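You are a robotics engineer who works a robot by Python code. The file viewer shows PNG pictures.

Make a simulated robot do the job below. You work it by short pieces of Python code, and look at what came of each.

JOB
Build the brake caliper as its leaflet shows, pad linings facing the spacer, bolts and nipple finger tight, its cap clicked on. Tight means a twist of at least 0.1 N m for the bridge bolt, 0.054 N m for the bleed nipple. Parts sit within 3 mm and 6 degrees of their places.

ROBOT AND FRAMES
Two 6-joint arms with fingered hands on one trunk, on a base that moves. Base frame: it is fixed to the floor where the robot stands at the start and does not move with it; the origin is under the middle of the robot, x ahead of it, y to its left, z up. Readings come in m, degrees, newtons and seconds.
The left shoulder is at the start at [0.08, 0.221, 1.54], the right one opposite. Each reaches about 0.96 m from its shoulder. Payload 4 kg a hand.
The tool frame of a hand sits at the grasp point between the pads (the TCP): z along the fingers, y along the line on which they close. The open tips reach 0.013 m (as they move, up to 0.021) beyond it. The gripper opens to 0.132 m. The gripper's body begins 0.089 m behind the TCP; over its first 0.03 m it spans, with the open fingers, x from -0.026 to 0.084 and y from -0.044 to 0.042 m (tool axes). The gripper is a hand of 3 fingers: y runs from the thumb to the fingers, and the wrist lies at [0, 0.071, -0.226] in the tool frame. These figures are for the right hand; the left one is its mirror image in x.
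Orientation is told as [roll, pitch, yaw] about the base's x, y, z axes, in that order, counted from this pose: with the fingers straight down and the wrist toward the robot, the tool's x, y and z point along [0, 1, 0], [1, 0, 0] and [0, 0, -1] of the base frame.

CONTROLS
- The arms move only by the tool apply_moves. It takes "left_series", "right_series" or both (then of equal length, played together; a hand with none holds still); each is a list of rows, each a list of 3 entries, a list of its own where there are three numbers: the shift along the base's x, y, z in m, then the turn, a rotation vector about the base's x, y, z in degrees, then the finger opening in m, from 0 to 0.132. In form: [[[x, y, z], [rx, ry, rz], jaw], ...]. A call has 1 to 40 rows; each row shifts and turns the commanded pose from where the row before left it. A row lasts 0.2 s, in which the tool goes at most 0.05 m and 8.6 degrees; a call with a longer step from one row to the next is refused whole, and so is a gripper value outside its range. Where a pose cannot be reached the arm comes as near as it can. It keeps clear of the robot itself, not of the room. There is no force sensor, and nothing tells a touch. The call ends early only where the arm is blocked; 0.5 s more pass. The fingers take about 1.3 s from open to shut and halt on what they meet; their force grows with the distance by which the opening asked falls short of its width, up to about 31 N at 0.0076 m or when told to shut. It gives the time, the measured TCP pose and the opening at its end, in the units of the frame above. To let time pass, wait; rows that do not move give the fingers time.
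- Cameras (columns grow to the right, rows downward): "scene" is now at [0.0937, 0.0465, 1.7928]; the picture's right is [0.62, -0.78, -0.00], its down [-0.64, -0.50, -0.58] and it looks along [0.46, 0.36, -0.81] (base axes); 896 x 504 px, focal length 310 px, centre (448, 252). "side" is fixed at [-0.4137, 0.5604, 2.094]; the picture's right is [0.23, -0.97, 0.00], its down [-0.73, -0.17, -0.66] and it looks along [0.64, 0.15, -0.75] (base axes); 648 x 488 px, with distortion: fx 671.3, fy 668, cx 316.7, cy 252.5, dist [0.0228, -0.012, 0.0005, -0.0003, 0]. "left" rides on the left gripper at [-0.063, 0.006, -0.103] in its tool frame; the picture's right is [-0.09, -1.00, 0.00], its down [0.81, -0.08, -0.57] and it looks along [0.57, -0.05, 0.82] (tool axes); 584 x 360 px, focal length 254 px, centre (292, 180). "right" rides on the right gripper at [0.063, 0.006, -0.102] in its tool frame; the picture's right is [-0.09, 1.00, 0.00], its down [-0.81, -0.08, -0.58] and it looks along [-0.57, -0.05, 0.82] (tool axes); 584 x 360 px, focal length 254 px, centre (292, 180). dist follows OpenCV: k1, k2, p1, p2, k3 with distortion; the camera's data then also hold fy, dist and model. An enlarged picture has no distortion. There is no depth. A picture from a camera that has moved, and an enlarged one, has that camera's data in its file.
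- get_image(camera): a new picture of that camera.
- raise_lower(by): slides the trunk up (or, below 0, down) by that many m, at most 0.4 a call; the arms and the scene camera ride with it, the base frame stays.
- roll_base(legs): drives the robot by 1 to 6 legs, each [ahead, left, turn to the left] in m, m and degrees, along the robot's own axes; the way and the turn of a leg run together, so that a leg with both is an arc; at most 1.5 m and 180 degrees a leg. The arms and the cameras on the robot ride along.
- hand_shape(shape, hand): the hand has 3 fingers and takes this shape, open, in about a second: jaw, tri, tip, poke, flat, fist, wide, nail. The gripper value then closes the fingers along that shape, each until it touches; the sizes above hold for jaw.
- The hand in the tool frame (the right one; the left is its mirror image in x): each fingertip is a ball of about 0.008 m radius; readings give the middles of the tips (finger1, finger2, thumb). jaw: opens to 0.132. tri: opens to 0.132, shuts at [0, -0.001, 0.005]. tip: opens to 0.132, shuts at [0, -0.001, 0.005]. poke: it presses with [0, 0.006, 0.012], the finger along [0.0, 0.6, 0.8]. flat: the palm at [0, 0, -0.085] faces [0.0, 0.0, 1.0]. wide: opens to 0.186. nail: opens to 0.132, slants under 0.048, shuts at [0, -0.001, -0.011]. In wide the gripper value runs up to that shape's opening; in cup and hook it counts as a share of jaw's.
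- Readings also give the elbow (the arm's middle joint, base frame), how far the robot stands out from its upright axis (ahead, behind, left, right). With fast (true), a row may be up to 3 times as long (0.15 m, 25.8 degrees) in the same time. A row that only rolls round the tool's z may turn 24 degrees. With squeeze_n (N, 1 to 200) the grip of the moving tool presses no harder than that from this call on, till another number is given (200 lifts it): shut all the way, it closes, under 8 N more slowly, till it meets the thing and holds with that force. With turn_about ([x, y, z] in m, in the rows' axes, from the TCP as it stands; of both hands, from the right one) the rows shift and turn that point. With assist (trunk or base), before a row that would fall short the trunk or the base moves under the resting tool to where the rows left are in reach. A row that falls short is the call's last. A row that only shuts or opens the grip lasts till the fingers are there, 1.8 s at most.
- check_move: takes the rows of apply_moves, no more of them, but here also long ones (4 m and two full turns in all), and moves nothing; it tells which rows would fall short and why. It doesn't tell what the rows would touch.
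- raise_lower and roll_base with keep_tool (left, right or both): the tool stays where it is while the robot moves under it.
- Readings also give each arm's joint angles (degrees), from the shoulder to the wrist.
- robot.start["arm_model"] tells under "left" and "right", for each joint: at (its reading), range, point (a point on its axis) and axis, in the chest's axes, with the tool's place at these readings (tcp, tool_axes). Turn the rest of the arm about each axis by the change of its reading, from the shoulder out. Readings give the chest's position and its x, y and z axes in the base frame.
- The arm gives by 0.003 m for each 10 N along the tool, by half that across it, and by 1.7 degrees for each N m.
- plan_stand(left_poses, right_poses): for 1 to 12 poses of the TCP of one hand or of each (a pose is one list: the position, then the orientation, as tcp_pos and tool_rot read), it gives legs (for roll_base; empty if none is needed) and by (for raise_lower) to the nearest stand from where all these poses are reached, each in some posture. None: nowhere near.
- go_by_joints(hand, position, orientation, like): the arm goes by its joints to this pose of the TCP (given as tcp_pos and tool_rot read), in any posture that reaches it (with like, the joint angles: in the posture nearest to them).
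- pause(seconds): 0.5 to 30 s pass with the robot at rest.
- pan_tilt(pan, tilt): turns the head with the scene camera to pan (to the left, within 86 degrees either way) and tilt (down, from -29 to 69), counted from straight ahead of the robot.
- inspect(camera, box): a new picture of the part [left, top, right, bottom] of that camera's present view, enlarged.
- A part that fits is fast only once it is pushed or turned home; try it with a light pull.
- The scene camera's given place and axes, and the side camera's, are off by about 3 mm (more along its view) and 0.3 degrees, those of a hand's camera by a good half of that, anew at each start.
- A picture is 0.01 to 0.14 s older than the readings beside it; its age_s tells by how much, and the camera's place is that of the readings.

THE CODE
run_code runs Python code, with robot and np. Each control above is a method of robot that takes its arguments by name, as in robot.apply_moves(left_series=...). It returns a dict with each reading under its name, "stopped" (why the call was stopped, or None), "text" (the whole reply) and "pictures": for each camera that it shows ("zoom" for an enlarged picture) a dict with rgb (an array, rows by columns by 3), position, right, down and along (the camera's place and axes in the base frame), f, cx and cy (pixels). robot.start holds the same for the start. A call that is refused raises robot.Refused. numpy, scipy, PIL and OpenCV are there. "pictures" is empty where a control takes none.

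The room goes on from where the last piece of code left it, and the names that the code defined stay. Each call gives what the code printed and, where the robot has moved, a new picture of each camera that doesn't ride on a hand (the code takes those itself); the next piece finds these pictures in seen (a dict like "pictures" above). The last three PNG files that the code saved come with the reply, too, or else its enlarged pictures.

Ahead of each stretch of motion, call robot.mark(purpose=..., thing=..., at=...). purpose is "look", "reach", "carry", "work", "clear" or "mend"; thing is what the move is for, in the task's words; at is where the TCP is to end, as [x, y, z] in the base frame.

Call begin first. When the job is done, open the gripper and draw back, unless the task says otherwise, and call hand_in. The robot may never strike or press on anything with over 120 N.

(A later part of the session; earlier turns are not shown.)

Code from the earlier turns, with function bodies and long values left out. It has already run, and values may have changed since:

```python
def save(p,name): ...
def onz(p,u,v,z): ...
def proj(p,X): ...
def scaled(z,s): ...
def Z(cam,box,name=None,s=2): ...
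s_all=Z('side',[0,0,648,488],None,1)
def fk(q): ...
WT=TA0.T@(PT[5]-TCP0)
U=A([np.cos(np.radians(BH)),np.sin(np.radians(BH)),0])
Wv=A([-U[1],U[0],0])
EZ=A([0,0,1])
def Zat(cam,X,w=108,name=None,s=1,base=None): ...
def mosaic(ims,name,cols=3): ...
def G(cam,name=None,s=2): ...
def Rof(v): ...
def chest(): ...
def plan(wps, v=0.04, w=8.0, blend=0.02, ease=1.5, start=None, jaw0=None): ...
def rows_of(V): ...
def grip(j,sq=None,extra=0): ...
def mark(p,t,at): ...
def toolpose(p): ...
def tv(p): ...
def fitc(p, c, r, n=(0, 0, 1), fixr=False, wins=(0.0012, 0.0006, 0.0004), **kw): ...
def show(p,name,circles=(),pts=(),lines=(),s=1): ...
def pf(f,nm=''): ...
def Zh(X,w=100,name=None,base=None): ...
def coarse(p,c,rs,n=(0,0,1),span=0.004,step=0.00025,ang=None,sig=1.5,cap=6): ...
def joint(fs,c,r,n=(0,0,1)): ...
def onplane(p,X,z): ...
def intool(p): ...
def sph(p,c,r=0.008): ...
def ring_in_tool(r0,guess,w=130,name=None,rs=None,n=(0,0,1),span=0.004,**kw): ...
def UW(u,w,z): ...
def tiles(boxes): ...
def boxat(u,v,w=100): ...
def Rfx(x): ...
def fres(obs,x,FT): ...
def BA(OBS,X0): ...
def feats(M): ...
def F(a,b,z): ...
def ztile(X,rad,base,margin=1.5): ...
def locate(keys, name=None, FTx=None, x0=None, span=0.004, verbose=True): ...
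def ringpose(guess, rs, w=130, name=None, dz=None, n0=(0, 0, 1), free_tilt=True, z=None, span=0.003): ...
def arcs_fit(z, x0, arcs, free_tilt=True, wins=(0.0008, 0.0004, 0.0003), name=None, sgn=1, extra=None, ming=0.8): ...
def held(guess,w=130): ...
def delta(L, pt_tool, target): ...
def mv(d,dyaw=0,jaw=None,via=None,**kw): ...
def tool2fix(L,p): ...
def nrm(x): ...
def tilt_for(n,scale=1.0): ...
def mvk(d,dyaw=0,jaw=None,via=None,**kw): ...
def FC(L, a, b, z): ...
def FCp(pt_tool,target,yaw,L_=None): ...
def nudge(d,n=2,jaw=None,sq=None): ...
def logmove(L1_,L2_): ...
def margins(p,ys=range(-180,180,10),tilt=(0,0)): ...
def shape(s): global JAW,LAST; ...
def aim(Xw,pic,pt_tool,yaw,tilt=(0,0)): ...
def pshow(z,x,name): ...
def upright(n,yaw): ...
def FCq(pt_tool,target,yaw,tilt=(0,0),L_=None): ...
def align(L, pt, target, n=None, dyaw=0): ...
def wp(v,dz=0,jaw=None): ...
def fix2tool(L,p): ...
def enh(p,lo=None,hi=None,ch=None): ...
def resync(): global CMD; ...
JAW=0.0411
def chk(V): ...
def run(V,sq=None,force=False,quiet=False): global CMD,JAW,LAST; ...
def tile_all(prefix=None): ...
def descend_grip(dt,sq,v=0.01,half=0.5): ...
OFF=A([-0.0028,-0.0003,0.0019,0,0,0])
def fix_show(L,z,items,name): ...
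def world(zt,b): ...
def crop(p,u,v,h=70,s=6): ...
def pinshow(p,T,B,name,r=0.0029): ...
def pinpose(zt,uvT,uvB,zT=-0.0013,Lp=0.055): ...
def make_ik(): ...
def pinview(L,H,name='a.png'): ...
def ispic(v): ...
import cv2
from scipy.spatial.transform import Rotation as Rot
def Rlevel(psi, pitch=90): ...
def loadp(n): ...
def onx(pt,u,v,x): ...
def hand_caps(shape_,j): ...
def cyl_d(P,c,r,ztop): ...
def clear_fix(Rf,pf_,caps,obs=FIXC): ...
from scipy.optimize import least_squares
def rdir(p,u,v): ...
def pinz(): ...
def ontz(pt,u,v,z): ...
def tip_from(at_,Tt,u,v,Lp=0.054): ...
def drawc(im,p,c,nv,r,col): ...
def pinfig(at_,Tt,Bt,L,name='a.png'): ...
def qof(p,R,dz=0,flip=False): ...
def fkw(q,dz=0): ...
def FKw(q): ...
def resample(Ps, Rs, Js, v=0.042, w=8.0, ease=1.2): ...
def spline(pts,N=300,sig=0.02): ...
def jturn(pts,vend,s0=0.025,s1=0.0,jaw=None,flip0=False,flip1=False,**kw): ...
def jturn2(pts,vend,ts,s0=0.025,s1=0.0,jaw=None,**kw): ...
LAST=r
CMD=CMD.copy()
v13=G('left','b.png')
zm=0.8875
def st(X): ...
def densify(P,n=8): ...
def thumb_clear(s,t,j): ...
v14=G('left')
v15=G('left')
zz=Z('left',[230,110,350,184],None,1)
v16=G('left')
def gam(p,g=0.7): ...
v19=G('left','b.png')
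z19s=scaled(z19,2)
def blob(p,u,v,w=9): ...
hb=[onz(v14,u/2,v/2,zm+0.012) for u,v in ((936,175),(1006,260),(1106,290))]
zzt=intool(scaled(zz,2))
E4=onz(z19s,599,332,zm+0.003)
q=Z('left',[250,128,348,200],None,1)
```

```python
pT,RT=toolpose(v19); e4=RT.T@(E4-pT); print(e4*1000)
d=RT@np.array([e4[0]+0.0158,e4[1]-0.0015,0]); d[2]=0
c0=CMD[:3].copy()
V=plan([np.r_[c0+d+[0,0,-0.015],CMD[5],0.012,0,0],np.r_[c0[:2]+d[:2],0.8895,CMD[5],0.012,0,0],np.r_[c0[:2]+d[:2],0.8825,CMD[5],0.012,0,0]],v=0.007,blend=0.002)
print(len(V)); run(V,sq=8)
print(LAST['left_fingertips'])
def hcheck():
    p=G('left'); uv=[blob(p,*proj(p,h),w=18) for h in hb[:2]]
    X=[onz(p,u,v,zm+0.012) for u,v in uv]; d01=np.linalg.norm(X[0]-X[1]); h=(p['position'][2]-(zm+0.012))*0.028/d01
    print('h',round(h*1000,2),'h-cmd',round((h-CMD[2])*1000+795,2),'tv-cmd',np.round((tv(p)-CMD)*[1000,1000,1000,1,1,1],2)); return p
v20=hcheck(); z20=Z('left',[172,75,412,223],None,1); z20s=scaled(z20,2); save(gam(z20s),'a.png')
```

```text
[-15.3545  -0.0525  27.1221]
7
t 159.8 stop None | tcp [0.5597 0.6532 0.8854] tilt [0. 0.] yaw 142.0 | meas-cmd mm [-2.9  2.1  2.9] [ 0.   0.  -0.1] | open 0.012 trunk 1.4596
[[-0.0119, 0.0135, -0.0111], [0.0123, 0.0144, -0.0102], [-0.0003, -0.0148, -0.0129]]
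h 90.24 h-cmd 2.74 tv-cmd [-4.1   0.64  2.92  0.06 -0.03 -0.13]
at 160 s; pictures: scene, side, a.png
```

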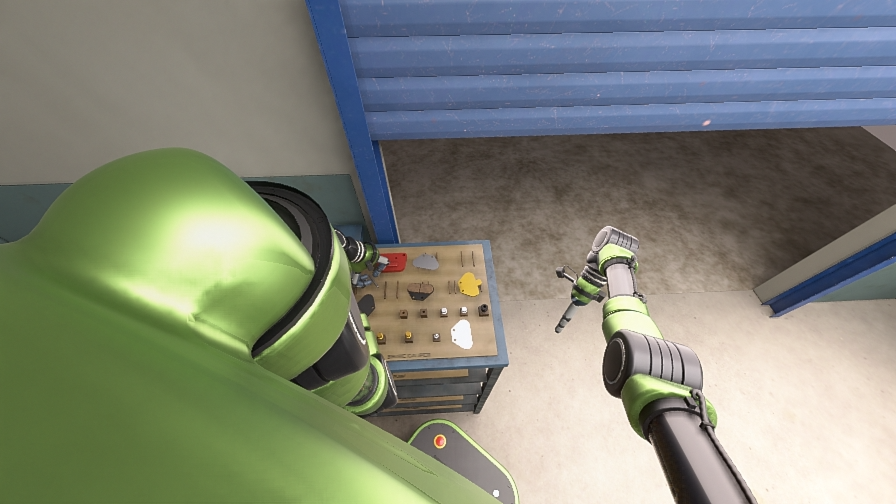

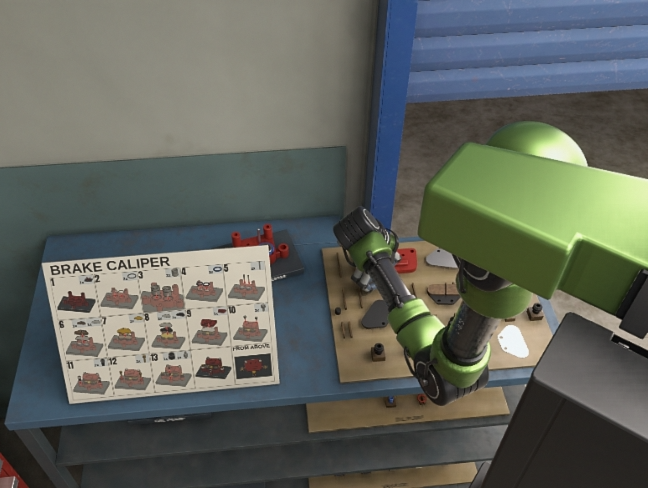

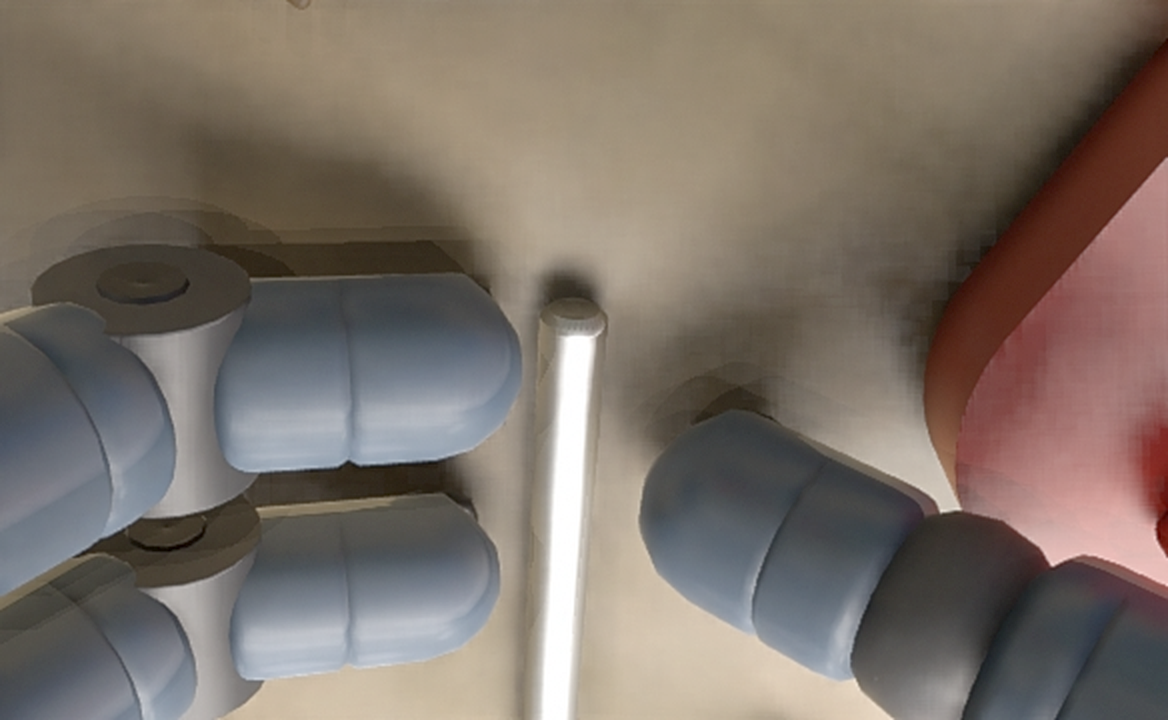

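```python
grip(0.0015,sq=8)
print(LAST['left_fingertips'],LAST['left_opening'])
v21=hcheck(); z21=Z('left',[172,75,412,223],None,1); z21s=scaled(z21,2); save(gam(z21s),'a.png')
```

```text
t 160.6 stop None | tcp [0.5601 0.651  0.8862] tilt [-0.04 -0.22] yaw 142.1 | meas-cmd mm [-2.5 -0.1  3.7] [-0.04 -0.22  0.  ] | open 0.0001 trunk 1.4586
[[-0.011, 0.0071, -0.0099], [0.012, 0.0073, -0.0102], [-0.0001, -0.0088, -0.012]] 0.0001
h 90.59 h-cmd 3.09 tv-cmd [-3.24 -0.25  2.95  0.02 -0.22 -0.09]
at 161 s; pictures: scene, side, a.png
```

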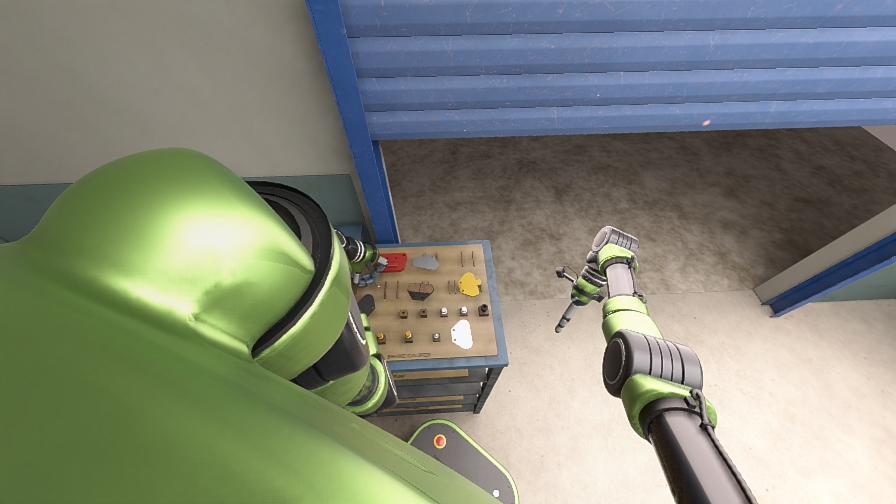

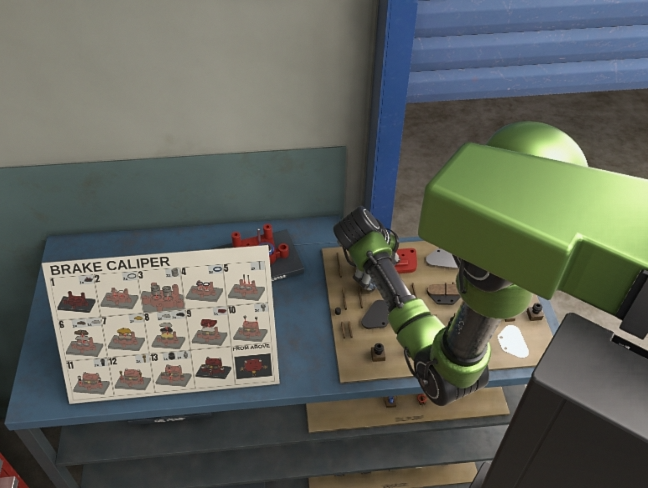

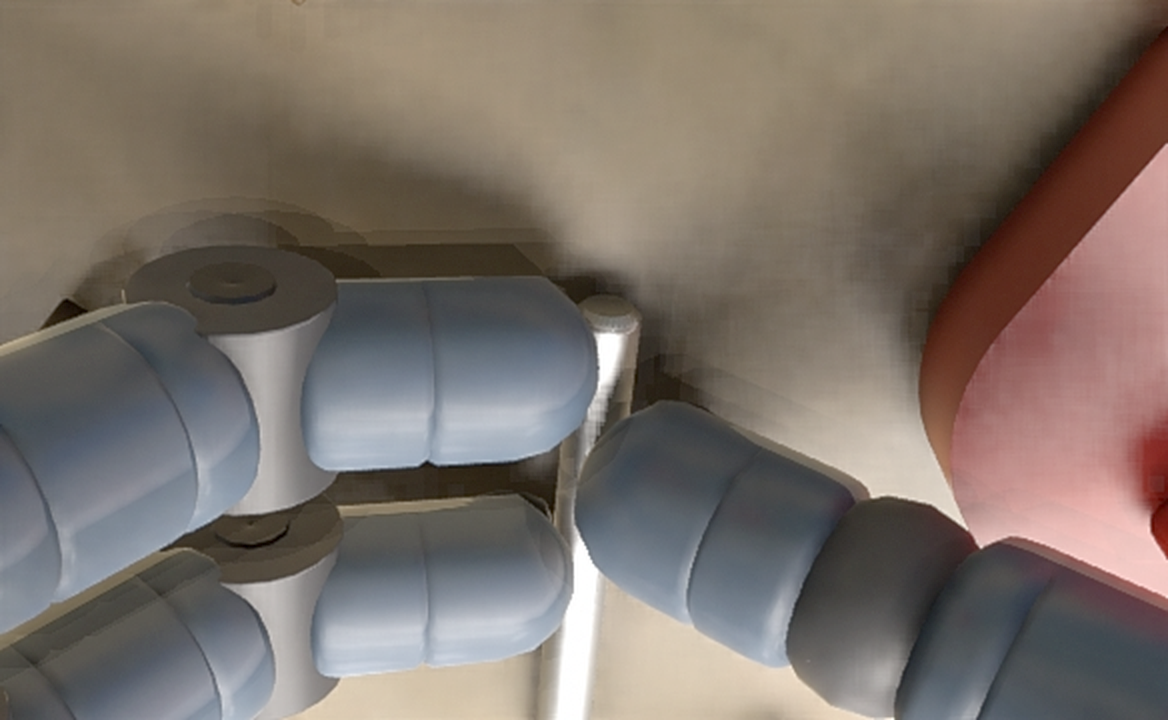

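```python
nudge([0,0,0.007],n=4)
print(LAST['left_fingertips'],LAST['left_opening'])
v22=hcheck(); z22=Z('left',[172,75,412,223],None,1); z22s=scaled(z22,2); save(gam(z22s),'a.png')
```

```text
t 161.8 stop None | tcp [0.5581 0.6521 0.8902] tilt [0. 0.] yaw 142.2 | meas-cmd mm [-4.5  1.   0.7] [0.  0.  0.1] | open 0.0001 trunk 1.4586
[[-0.0122, 0.006, -0.0115], [0.0119, 0.0061, -0.0101], [-0.0002, -0.0084, -0.0132]] 0.0001
h 94.46 h-cmd -0.04 tv-cmd [-2.87  1.78  0.29  0.1  -0.02 -0.08]
at 162 s; pictures: scene, side, a.png
```

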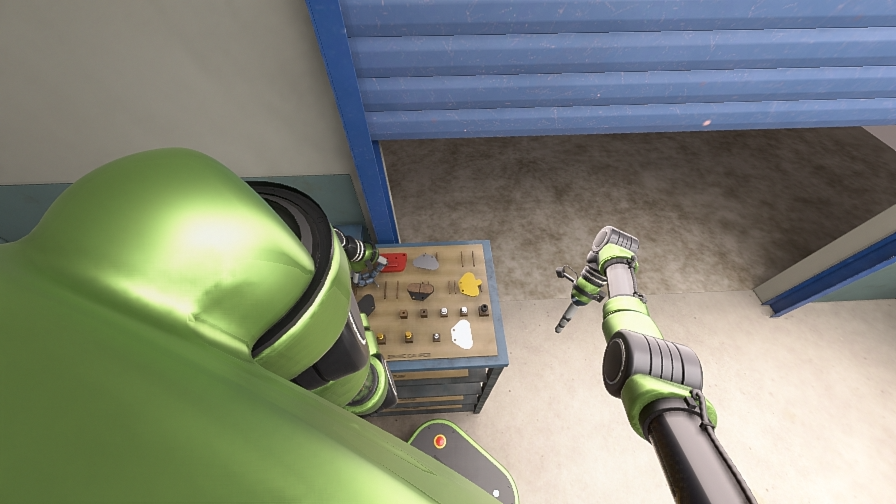

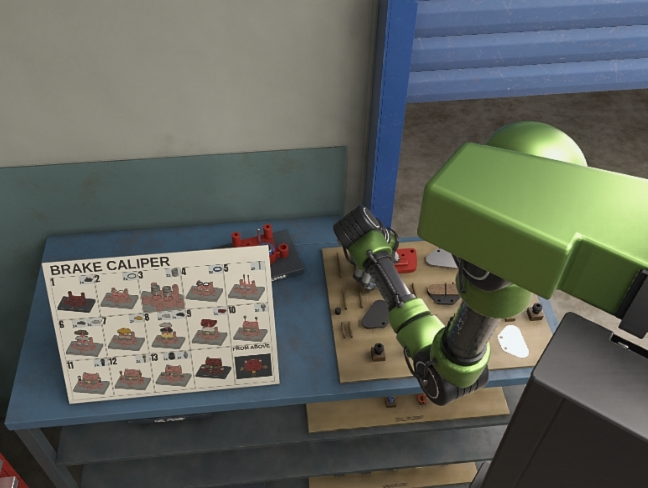

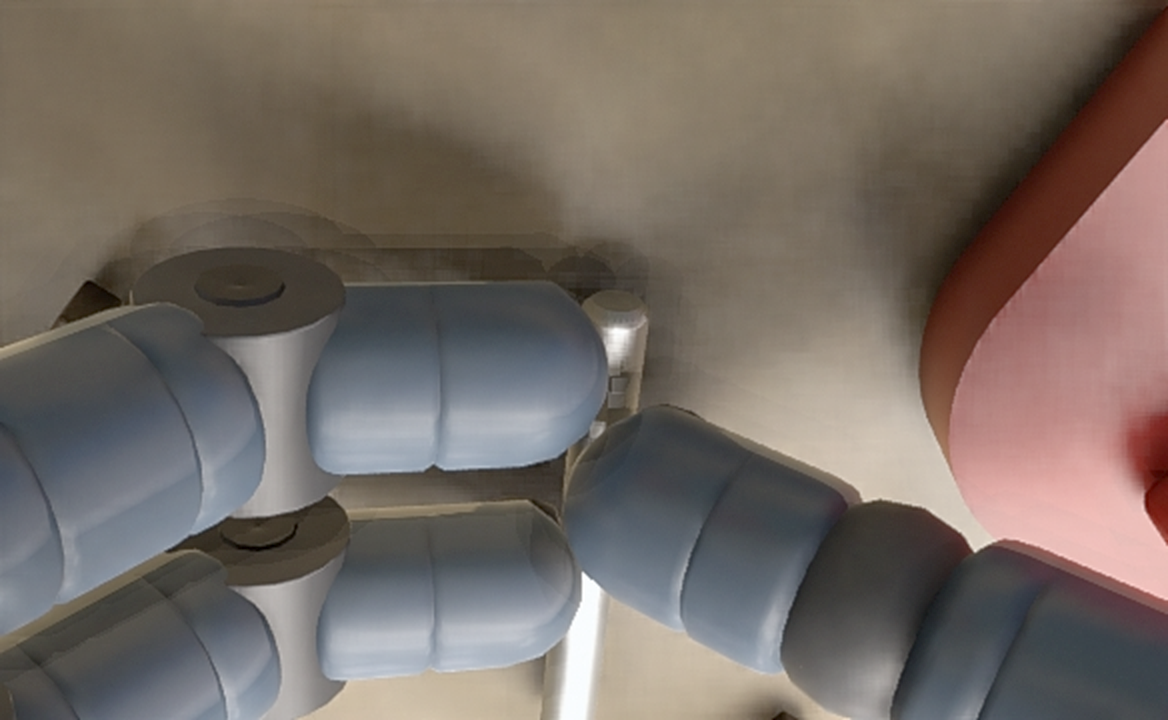

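```python
def cropz(p,box,s):
    l,t,r,b=box; return cv2.resize(gam(p)['rgb'][t:b,l:r],None,fx=s,fy=s,interpolation=cv2.INTER_CUBIC)
mosaic([cropz(p,(250,120,340,260),6) for p in (v20,v21,v22)],'a.png',cols=3)
```

```text
at 162 s; pictures: a.png
```

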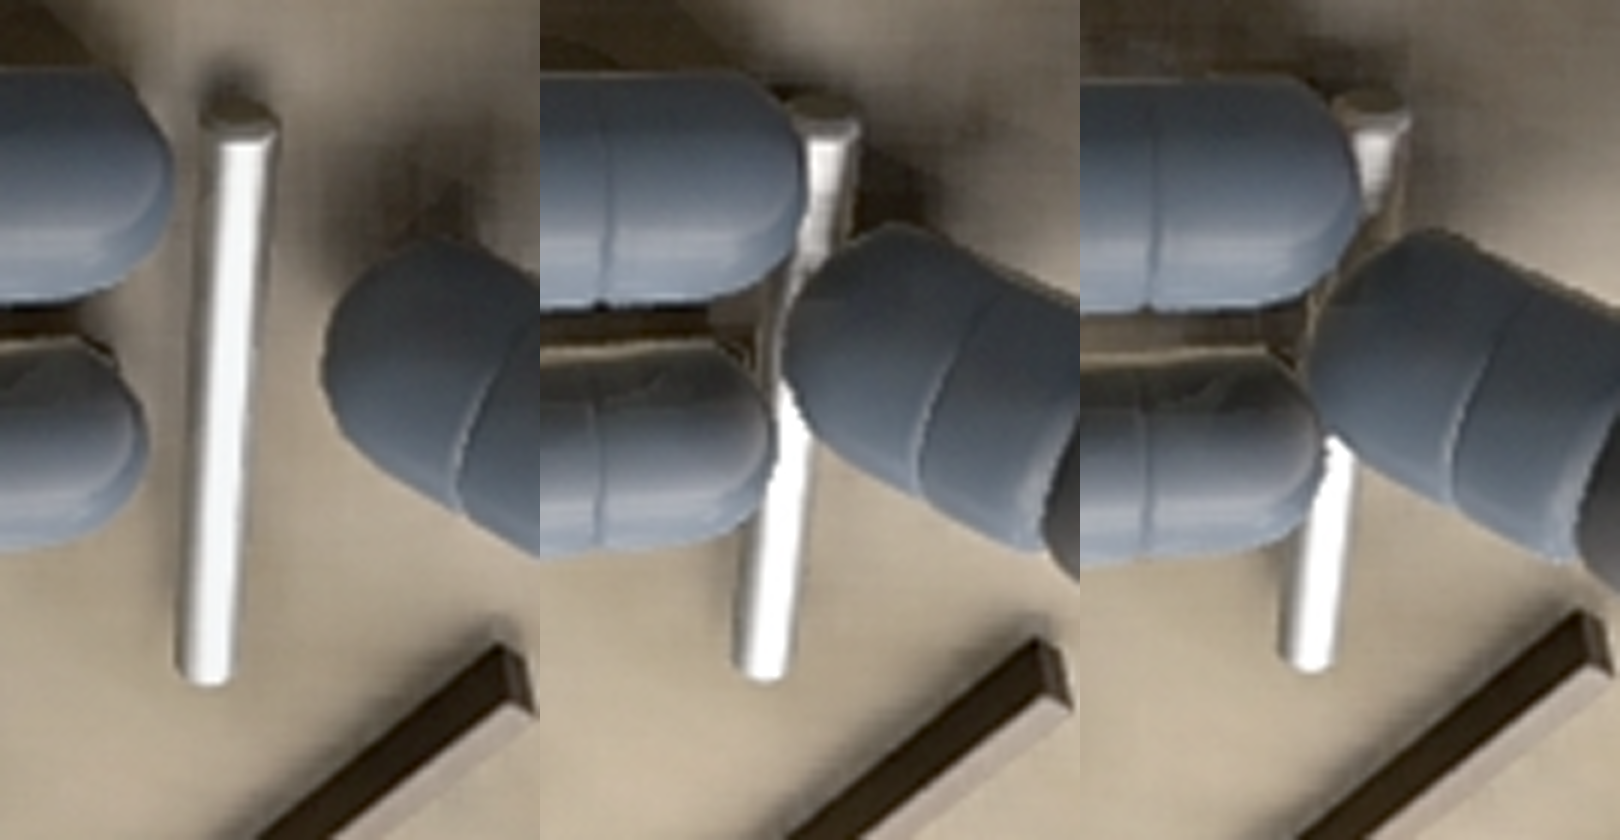

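```python
BOXN=[230,120,360,260]
b1=Z('left',BOXN,None,1)
r=robot.pause(seconds=2.5); print(r['left_fingertips'])
b2=Z('left',BOXN,None,1)
mosaic([gam(scaled(b,2))['rgb'] for b in (b1,b2)],'a.png',cols=2); print(b1['rgb'].shape)
```

```text
[[-0.0122, 0.006, -0.0115], [0.0119, 0.0061, -0.0101], [-0.0002, -0.0084, -0.0132]]
(360, 584, 3)
at 164 s; pictures: scene, side
```

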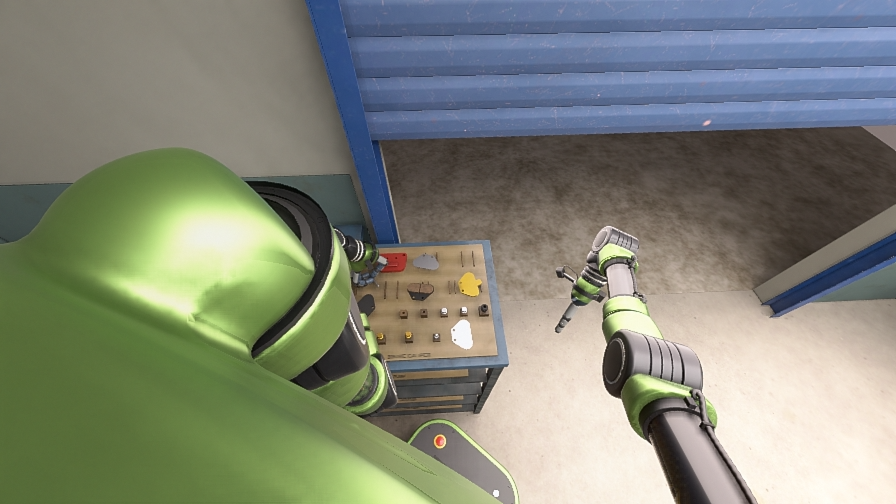

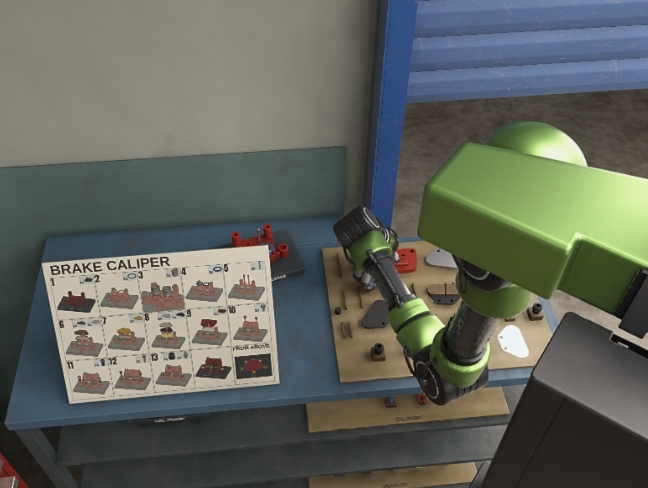

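```python
mosaic([gam(scaled(b,2))['rgb'][:,300:860] for b in (b1,b2)],'c.png',cols=2)
print(np.abs(cv2.GaussianBlur(b1['rgb'].astype(float),(0,0),1)-cv2.GaussianBlur(b2['rgb'].astype(float),(0,0),1)).max())
```

```text
47.35268439601194
at 164 s; pictures: c.png
```

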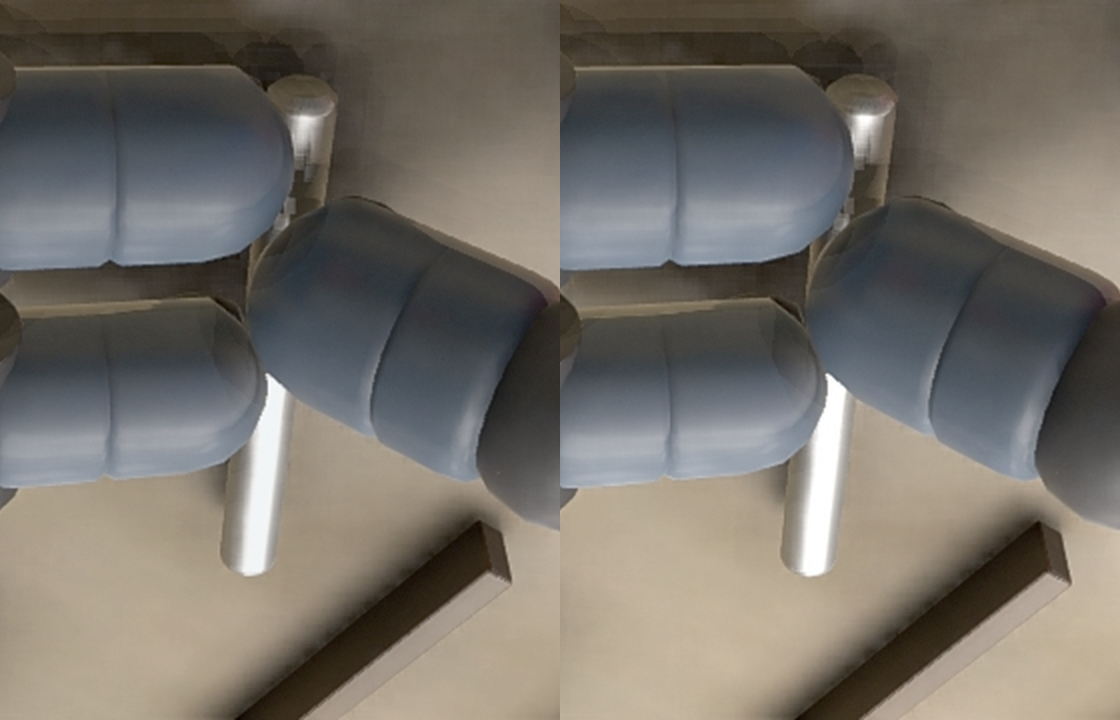

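```python
bt=intool(scaled(b2,2))
PF=ontz(bt,602,91,-0.0023); PN=ontz(bt,548,560,-0.0020); print(PF*1000,PN*1000,np.linalg.norm(PN-PF))
npin=(PN-PF)/np.linalg.norm(PN-PF); tip1=PF+0.0555*npin
psi=115
# level orientation with the pin exactly upright
Rl=Rlevel(psi); ax=np.cross(Rl@npin,[0,0,-1]); Rl=Rot.from_rotvec(ax).as_matrix()@Rl
pend=F(0.029,0.014,0.040)-Rl@tip1-OFF[:3]; print('end',pend)
C,Rc=chest()
p0=CMD[:3]+[0,0,0.03]
q0=qof(p0,Rof(CMD)); q1=qof(pend,Rl,0,True); print(np.round(q0),np.round(q1),LAST['left_joint angles'])
W0=p0+Rof(CMD)@WT; W1=pend+Rl@WT; print(W0,W1)
def arm_for(W,qs):
    q=np.array(qs,float)
    def res(x):
        qq=q.copy(); qq[[0,1,3]]=x; p,R=FKw(qq); return (p+R@WT-W)*1000
    x=least_squares(res,q[[0,1,3]]).x; q[[0,1,3]]=x; return q
def swing(q0,q1,Wf,n=60):
    out=[]
    for t in np.linspace(0,1,n):
        q=arm_for(Wf(t),q0+(q1-q0)*t); out.append((q,)+FKw(q))
    return out
Wf=lambda t: W0+(W1-W0)*t+np.array([-0.06,-0.03,0.045])*np.sin(np.pi*t)
S=swing(q0,q1,Wf)
for q,p,R in S[::5]+[S[-1]]:
    tp=p+R@tip1; cam=p+R@np.array([-0.085,0.006,-0.11])
    print(np.round(q).astype(int),'tcp',np.round(p,3),'uw',round(p@U,3),round(p@Wv,3),'tip z',round(tp[2],3),'cam uw',round(cam@U,3),round(cam@Wv,3),'tilt',round(np.degrees(np.arccos(-R[2,2]))))
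```

```text
[-15.2285  -1.3728  -2.3   ] [41.1356 -1.5524 -2.    ] 0.05636521483439315
end [0.5683 0.9597 1.0073]
[ 61.   0.   0. 106.  39. -94. 111.] [56. 17.  0. 62. 78. 42. 16.] [61.6, -0.7, 0.0, 102.6, 39.0, -91.2, 107.1]
[0.5067 0.6946 1.1451] [0.5995 0.7254 1.0087]
code156:26: RuntimeWarning: invalid value encountered in arccos
  print(np.round(q).astype(int),'tcp',np.round(p,3),'uw',round(p@U,3),round(p@Wv,3),'tip z',round(tp[2],3),'cam uw',round(cam@U,3),round(cam@Wv,3),'tilt',round(np.degrees(np.arccos(-R[2,2]))))
Traceback (most recent call last):
  File "code156", line 26, in <module>
    print(np.round(q).astype(int),'tcp',np.round(p,3),'uw',round(p@U,3),round(p@Wv,3),'tip z',round(tp[2],3),'cam uw',round(cam@U,3),round(cam@Wv,3),'tilt',round(np.degrees(np.arccos(-R[2,2]))))
                                                                                                                                                            ~~~~~^^^^^^^^^^^^^^^^^^^^^^^^^^^^^^^^
ValueError: cannot convert float NaN to integer
at 164 s; pictures: none, as the robot has not moved
```

```python
def lst(S):
    for q,p,R in S[::5]+[S[-1]]:
        tp=p+R@tip1; cam=p+R@np.array([-0.085,0.006,-0.11])
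        print(np.round(q).astype(int),'tcp',np.round(p,3),'uw',round(p@U,3),round(p@Wv,3),'tip z',round(tp[2],3),'cam uw',round(cam@U,3),round(cam@Wv,3),'tilt',round(np.degrees(np.arccos(np.clip(-R[2,2],-1,1)))))
lst(S)
```

```text
[ 61   1   0 106  39 -94 111] tcp [0.563 0.651 0.92 ] uw 0.742 0.436 tip z 0.921 cam uw 0.81 0.488 tilt 0
[ 61  -1   0 108  42 -83 103] tcp [0.605 0.671 0.935] uw 0.789 0.44 tip z 0.928 cam uw 0.826 0.489 tilt 15
[ 61  -2   0 109  45 -71  95] tcp [0.64  0.694 0.961] uw 0.829 0.452 tip z 0.946 cam uw 0.835 0.495 tilt 28
[ 61  -3   0 110  49 -60  87] tcp [0.665 0.722 0.992] uw 0.862 0.469 tip z 0.97 cam uw 0.836 0.504 tilt 41
[ 61  -4   0 109  52 -48  79] tcp [0.68  0.752 1.025] uw 0.885 0.494 tip z 0.997 cam uw 0.832 0.516 tilt 53
[ 61  -4   0 108  55 -37  71] tcp [0.684 0.785 1.053] uw 0.9 0.524 tip z 1.021 cam uw 0.826 0.529 tilt 63
[ 60  -3   0 106  59 -25  63] tcp [0.679 0.819 1.073] uw 0.906 0.557 tip z 1.039 cam uw 0.819 0.544 tilt 71
[ 60  -1   0 102  62 -14  55] tcp [0.668 0.853 1.083] uw 0.906 0.594 tip z 1.048 cam uw 0.815 0.559 tilt 77
[59  1  0 97 65 -2 47] tcp [0.651 0.886 1.082] uw 0.901 0.63 tip z 1.046 cam uw 0.814 0.573 tilt 81
[58  4  0 90 69 10 39] tcp [0.631 0.915 1.071] uw 0.891 0.663 tip z 1.033 cam uw 0.818 0.586 tilt 84
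[58  8  0 82 72 21 31] tcp [0.608 0.938 1.051] uw 0.878 0.692 tip z 1.013 cam uw 0.826 0.598 tilt 86
[57 12  0 72 75 33 23] tcp [0.586 0.953 1.027] uw 0.861 0.714 tip z 0.987 cam uw 0.839 0.609 tilt 88
[57 17  0 62 78 42 16] tcp [0.568 0.96  1.007] uw 0.846 0.726 tip z 0.967 cam uw 0.852 0.617 tilt 90
at 164 s; pictures: none, as the robot has not moved
```

```python
def hand_pts(shape_,j):
    caps=hand_caps(shape_,j); P=[];r=[]
    for a,b,rr in caps:
        for f in (0,0.5,1): P.append((a+(b-a)*f)/1000); r.append(rr/1000)
    for p_,rr in (((-0.07,0.006,-0.11),0.025),((0,0,-0.12),0.045),((0,0.03,-0.17),0.045),(WT,0.06)): P.append(np.array(p_)); r.append(rr)
    return np.array(P),np.array(r)
def room_clear(p,R,shape_='nail',j=3):
    P,r=hand_pts(shape_,j); X=P@R.T+p; u=X@U; w=X@Wv
    post=np.hypot(np.maximum(0.885-u,0),np.maximum(np.maximum(0.38-w,w-0.445),0))-r
    wall=np.where(w>0.4,0.965-u-r,1); low=X[:,2]-r
    return round(post.min(),3),round(wall.min(),3),round(low.min(),3)
Wf=lambda t: W0+(W1-W0)*t+(-0.14*U+0.01*Wv+0.012*EZ)*np.sin(np.pi*t**0.9)
S=swing(q0,q1,Wf); lst(S)
print([room_clear(p,R) for q,p,R in S[::5]+[S[-1]]])
```

```text
[ 61   1   0 106  39 -94 111] tcp [0.563 0.651 0.92 ] uw 0.742 0.436 tip z 0.921 cam uw 0.81 0.488 tilt 0
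[ 63  -5   0 111  42 -83 103] tcp [0.574 0.669 0.926] uw 0.758 0.449 tip z 0.92 cam uw 0.795 0.5 tilt 14
[ 66  -9   0 113  45 -71  95] tcp [0.583 0.695 0.94 ] uw 0.775 0.471 tip z 0.926 cam uw 0.782 0.517 tilt 26
[ 68 -12   0 114  49 -60  87] tcp [0.587 0.727 0.958] uw 0.79 0.5 tip z 0.938 cam uw 0.768 0.536 tilt 37
[ 69 -13   0 114  52 -48  79] tcp [0.587 0.763 0.979] uw 0.801 0.534 tip z 0.953 cam uw 0.756 0.554 tilt 48
[ 69 -13   0 112  55 -37  71] tcp [0.584 0.8   0.999] uw 0.81 0.57 tip z 0.969 cam uw 0.746 0.57 tilt 57
[ 68 -12   0 109  59 -25  63] tcp [0.58  0.834 1.017] uw 0.817 0.603 tip z 0.984 cam uw 0.743 0.583 tilt 65
[ 67 -10   0 105  62 -14  55] tcp [0.576 0.865 1.03 ] uw 0.823 0.634 tip z 0.995 cam uw 0.745 0.593 tilt 72
[65 -6  0 99 65 -2 47] tcp [0.573 0.894 1.037] uw 0.83 0.662 tip z 1.0 cam uw 0.755 0.601 tilt 78
[62 -2  0 92 69 10 39] tcp [0.571 0.918 1.036] uw 0.836 0.686 tip z 0.999 cam uw 0.772 0.606 tilt 82
[60  4  0 84 72 21 31] tcp [0.57  0.938 1.03 ] uw 0.841 0.706 tip z 0.991 cam uw 0.796 0.611 tilt 85
[58 11  0 73 75 33 23] tcp [0.568 0.953 1.018] uw 0.845 0.72 tip z 0.978 cam uw 0.826 0.614 tilt 87
[57 17  0 62 78 42 16] tcp [0.568 0.96  1.007] uw 0.846 0.726 tip z 0.967 cam uw 0.852 0.617 tilt 90
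[(np.float64(0.069), np.float64(0.143), np.float64(0.922)), (np.float64(0.087), np.float64(0.156), np.float64(0.925)), (np.float64(0.085), np.float64(0.165), np.float64(0.935)), (np.float64(0.076), np.float64(0.156), np.float64(0.948)), (np.float64(0.075), np.float64(0.147), np.float64(0.963)), (np.float64(0.085), np.float64(0.138), np.float64(0.979)), (np.float64(0.102), np.float64(0.128), np.float64(0.994)), (np.float64(0.122), np.float64(0.116), np.float64(1.004)), (np.float64(0.118), np.float64(0.101), np.float64(1.002)), (np.float64(0.115), np.float64(0.086), np.float64(0.989)), (np.float64(0.102), np.float64(0.07), np.float64(0.975)), (np.float64(0.068), np.float64(0.057), np.float64(0.96)), (np.float64(0.037), np.float64(0.048), np.float64(0.949))]
at 164 s; pictures: none, as the robot has not moved
```

```python
mark('mend','pin',pend.tolist())
V=plan([np.r_[p0,CMD[5],JAW,0,0]],v=0.008); run(V); print(LAST['left_fingertips'])
b3=Z('left',BOXN,None,1)
mosaic([gam(scaled(b,2))['rgb'][:,300:860] for b in (b2,b3)],'c.png',cols=2)
```

```text
t 165.7 stop None | tcp [0.5581 0.6517 0.9193] tilt [0. 0.] yaw 142.2 | meas-cmd mm [-4.5  0.6 -0.2] [0.  0.  0.1] | open 0.0001 trunk 1.4586
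[[-0.0122, 0.006, -0.0115], [0.0119, 0.0061, -0.0101], [-0.0002, -0.0084, -0.0132]]
at 166 s; pictures: scene, side, c.png
```

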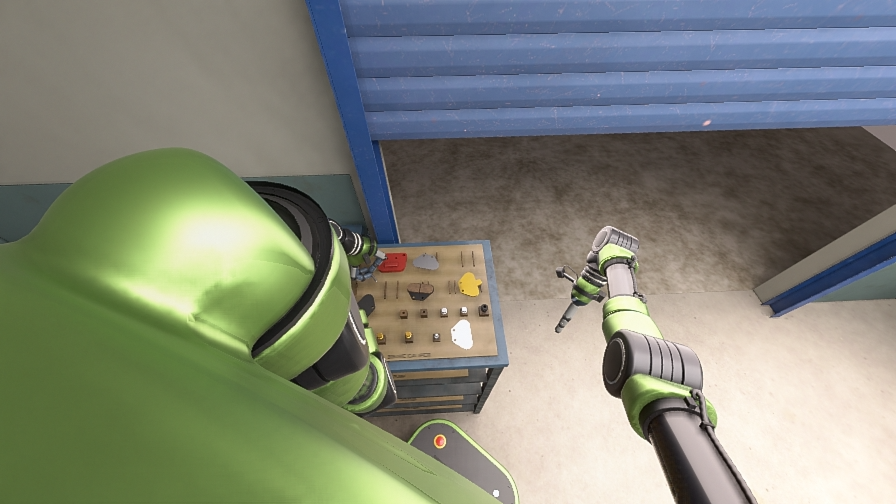

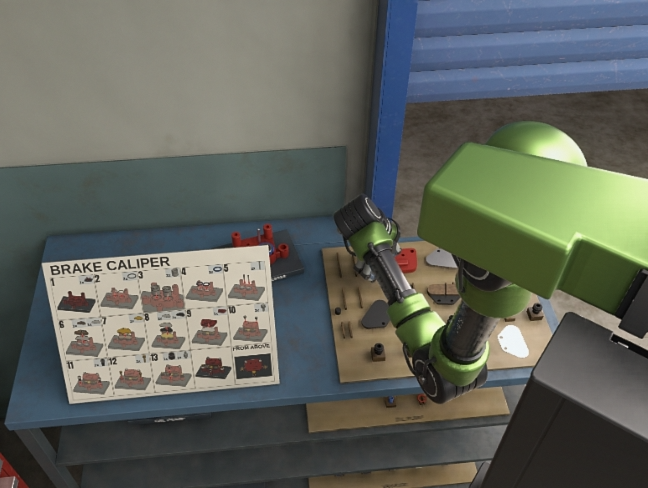

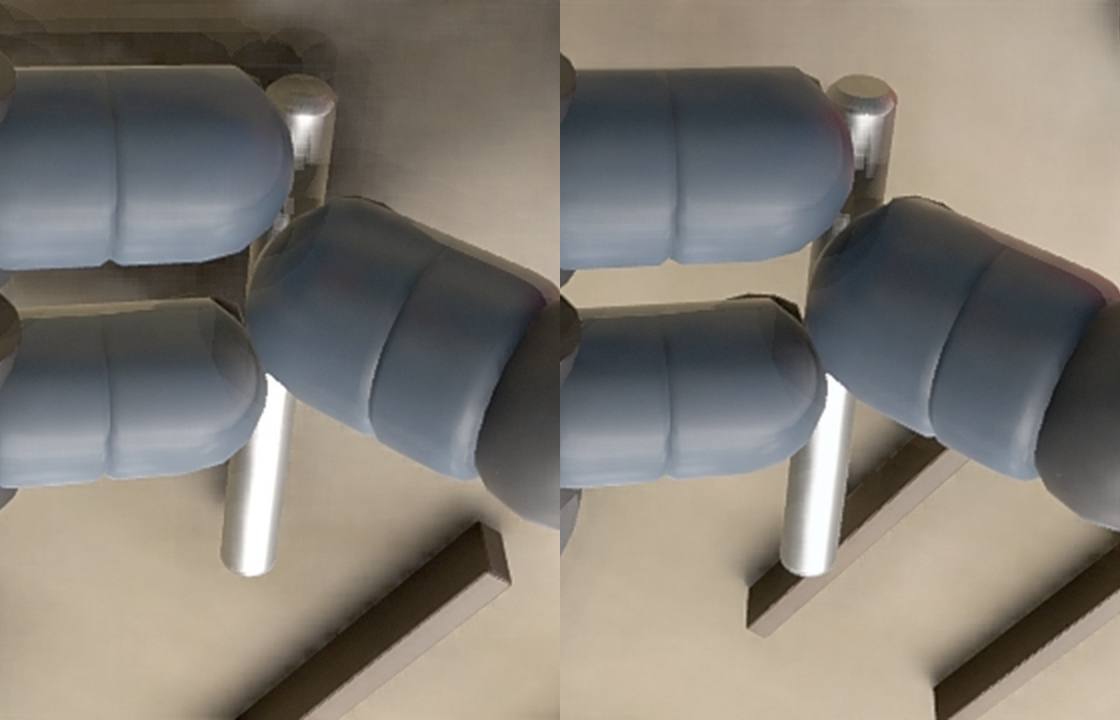

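```python
def rows_from(S,pe,Re,**kw):
    n=len(S); f=np.linspace(0,1,n)
    e0=CMD[:3]-S[0][1]; e1=pe-S[-1][1]
    r0=Rot.from_matrix(Rof(CMD)@S[0][2].T).as_rotvec(); r1=Rot.from_matrix(Re@S[-1][2].T).as_rotvec()
    Ps=[s[1]+e0*(1-x)+e1*x for s,x in zip(S,f)]; Rs=[Rot.from_rotvec(r0*(1-x)+r1*x).as_matrix()@s[2] for s,x in zip(S,f)]
    return resample(Ps,Rs,np.full(n,JAW),**kw)
V=rows_from(S,pend,Rl,v=0.03,w=6.0,ease=2.5)
print(len(V)); print(np.round(V[::3],3)); 
r=robot.check_move(left_series=rows_of(V)); print(r['text'][:900])
```

```text
26
[[  0.563   0.652   0.92    0.44   -1.044 142.342   0.002]
 [  0.575   0.673   0.928   7.427 -13.923 145.877   0.002]
 [  0.585   0.711   0.949  19.021 -25.729 151.867   0.002]
 [  0.587   0.761   0.978  34.201 -32.524 159.73    0.002]
 [  0.582   0.816   1.008  51.72  -32.695 169.229   0.002]
 [  0.576   0.87    1.031  69.137 -24.089 180.582   0.002]
 [  0.571   0.916   1.037  81.38   -5.265 192.845   0.002]
 [  0.569   0.947   1.024  84.214  18.225 201.812   0.002]
 [  0.568   0.959   1.008  81.578  36.616 204.762   0.002]]
every row is in reach
left fingertips at the last pose, as now bent (base frame): [[0.564, 0.948, 1.02], [0.564, 0.949, 0.996], [0.577, 0.952, 1.008]]
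at 166 s; pictures: scene, side
```

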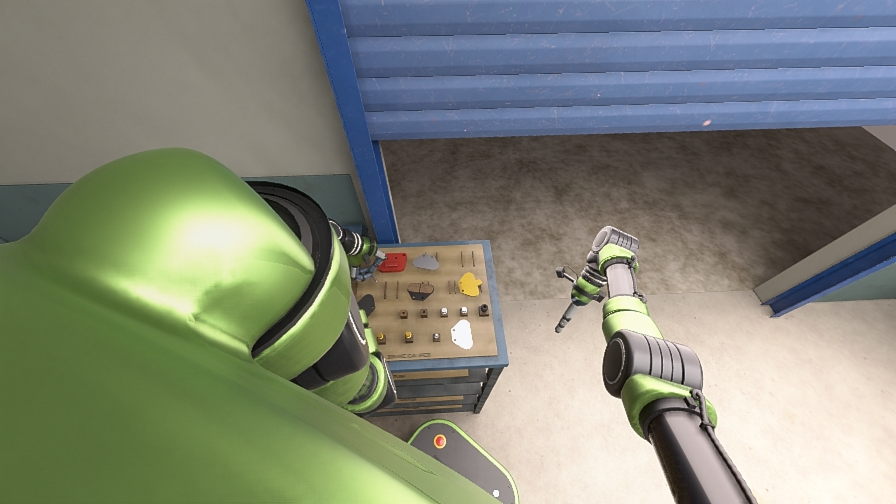

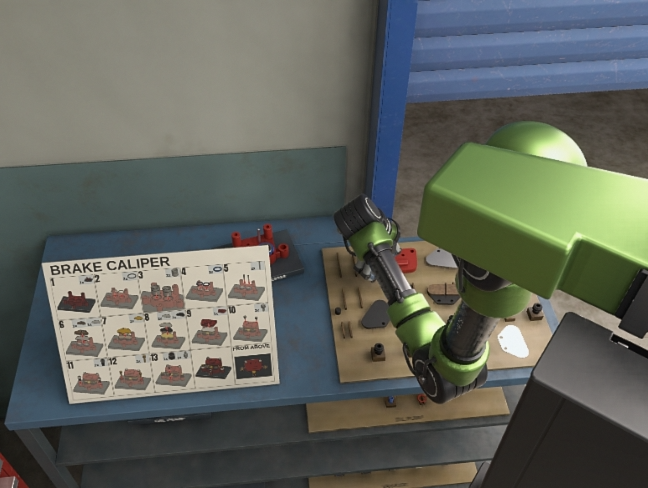

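```python
run(V,force=True)
print(LAST['left_joint angles'],LAST['left_fingertips'],LAST['stopped'])
v23=G('left','b.png'); b4=Z('left',BOXN,None,1)
mosaic([gam(scaled(b,2))['rgb'][:,300:860] for b in (b3,b4)],'c.png',cols=2)
```

```text
t 171.4 stop None | tcp [0.5639 0.9601 1.0076] tilt [81.31 37.4 ] yaw 204.4 | meas-cmd mm [-4.4  0.4  0.3] [ 0.02 -0.51 -0.42] | open 0.0001 trunk 1.459
[57.3, 15.4, 0.0, 64.8, 79.2, 40.4, 14.8] [[-0.0122, 0.006, -0.0115], [0.0121, 0.0053, -0.011], [-0.0002, -0.0084, -0.0132]] None
at 171 s; pictures: scene, side, b.png, c.png
```

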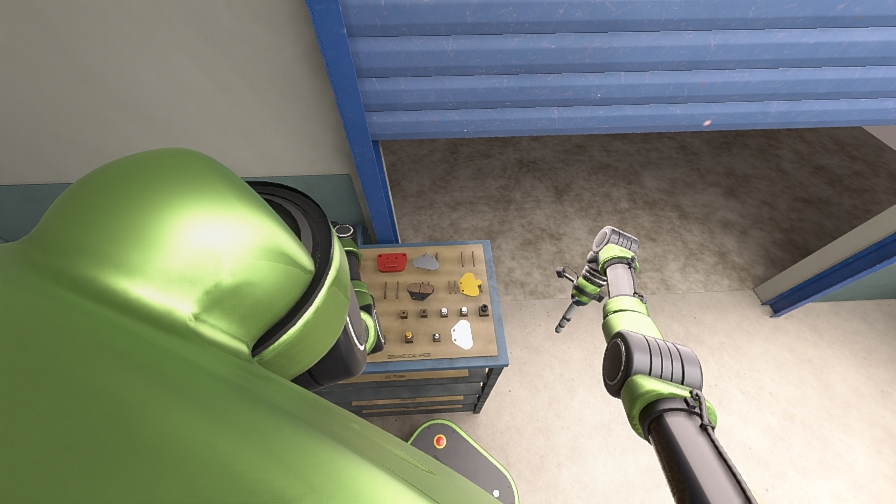

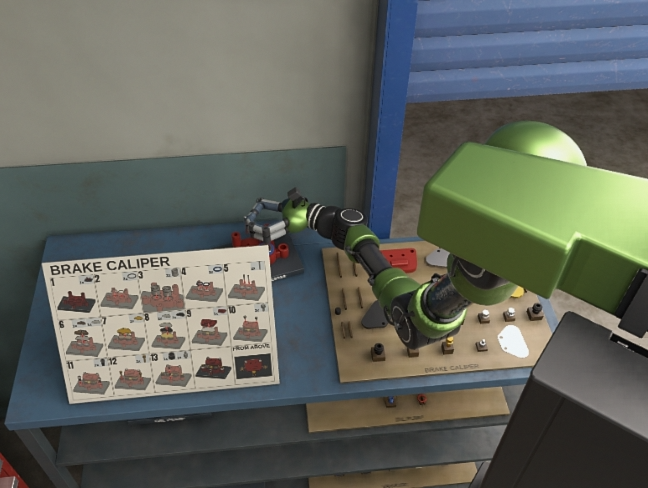

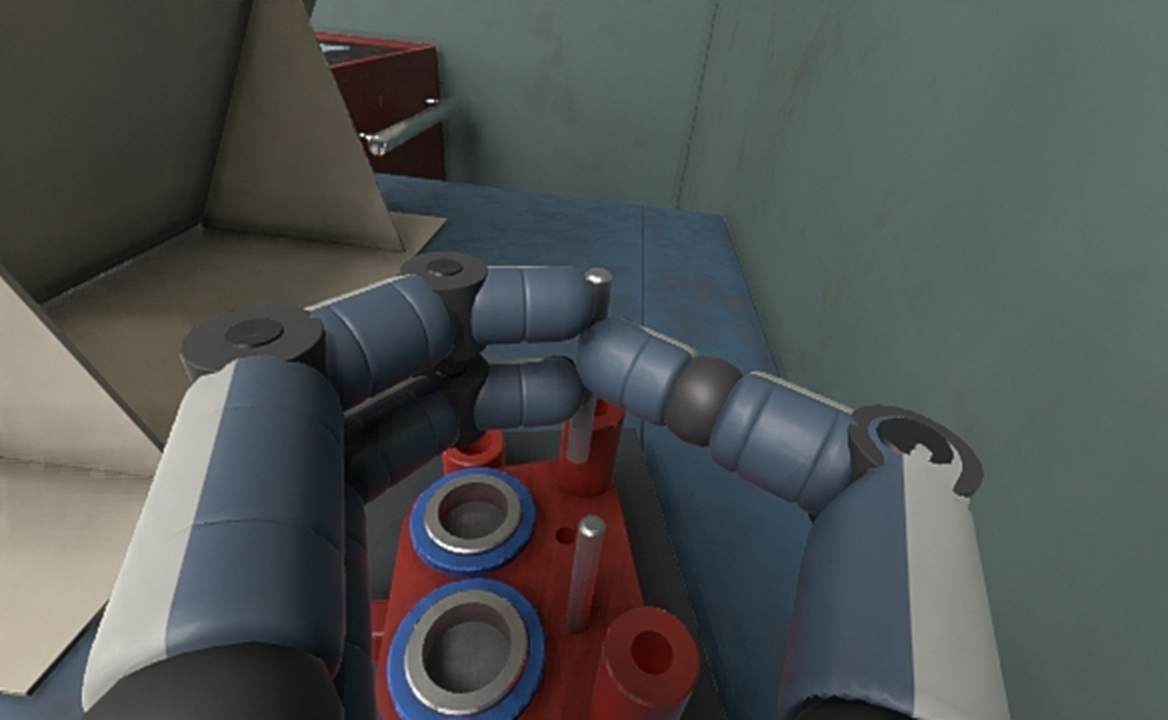

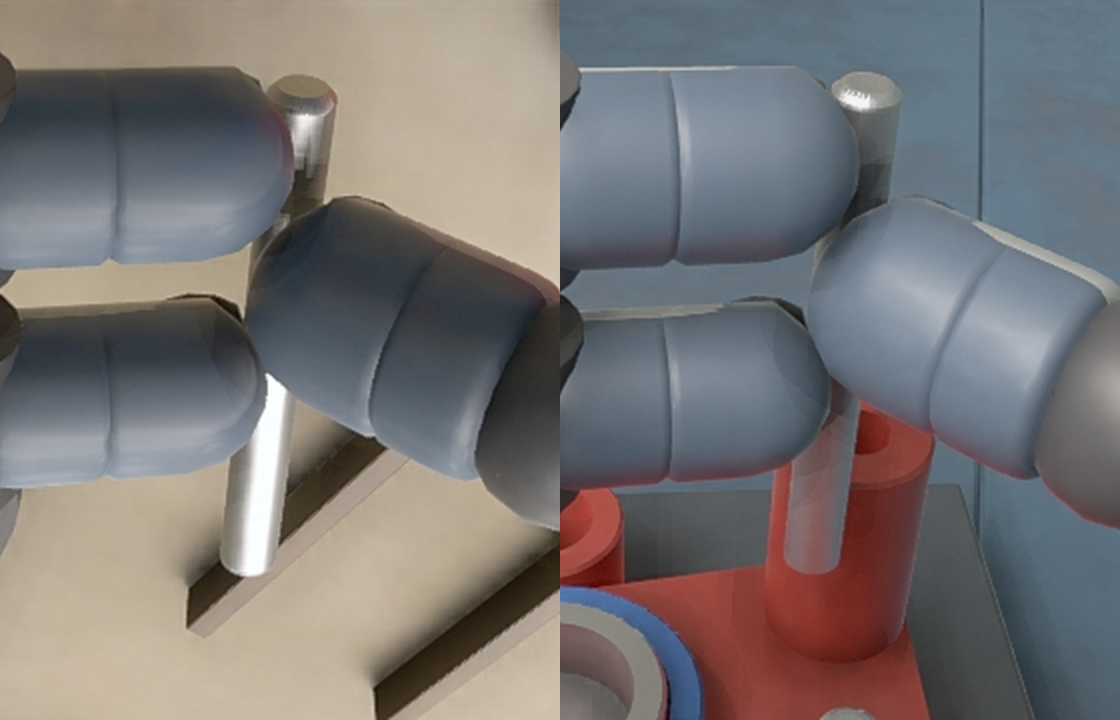

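```python
L=locate(['pinL','postR'],name='b.png')
bt=intool(scaled(b4,2))
PF=ontz(bt,606,87,-0.0019); PN=ontz(bt,552,557,-0.0016); npin=(PN-PF)/np.linalg.norm(PN-PF); tip1=PF+0.056*npin
print(PF*1000,PN*1000,np.linalg.norm(PN-PF))
print('tip',tool2fix(L,tip1)*1000,'top',tool2fix(L,PF)*1000)
zs2=Zat('side',F(0.029,0.0,0.04)+[0,0,0.008],108,'a.png',2,base=s_all)
zq=Z('left',[230,215,370,345],None,1); save(gam(scaled(zq,2)),'c.png')
```

```text
fix [ 0.5495  0.9322  0.9303 -0.2258 -0.0453 32.5972] 
 tool in fixture mm [28.53 16.42 76.68] [ 88.91 -12.1  171.9 ] {'pinL': (82, 0.015), 'postR': (90, 0.008)}
[-15.4366  -1.6984  -1.9   ] [41.0466 -1.9787 -1.6   ] 0.056484645709859185
tip [30.0001 14.4096 36.1145] top [30.0554 14.3705 92.1145]
at 171 s; pictures: b.png, a.png, c.png
```

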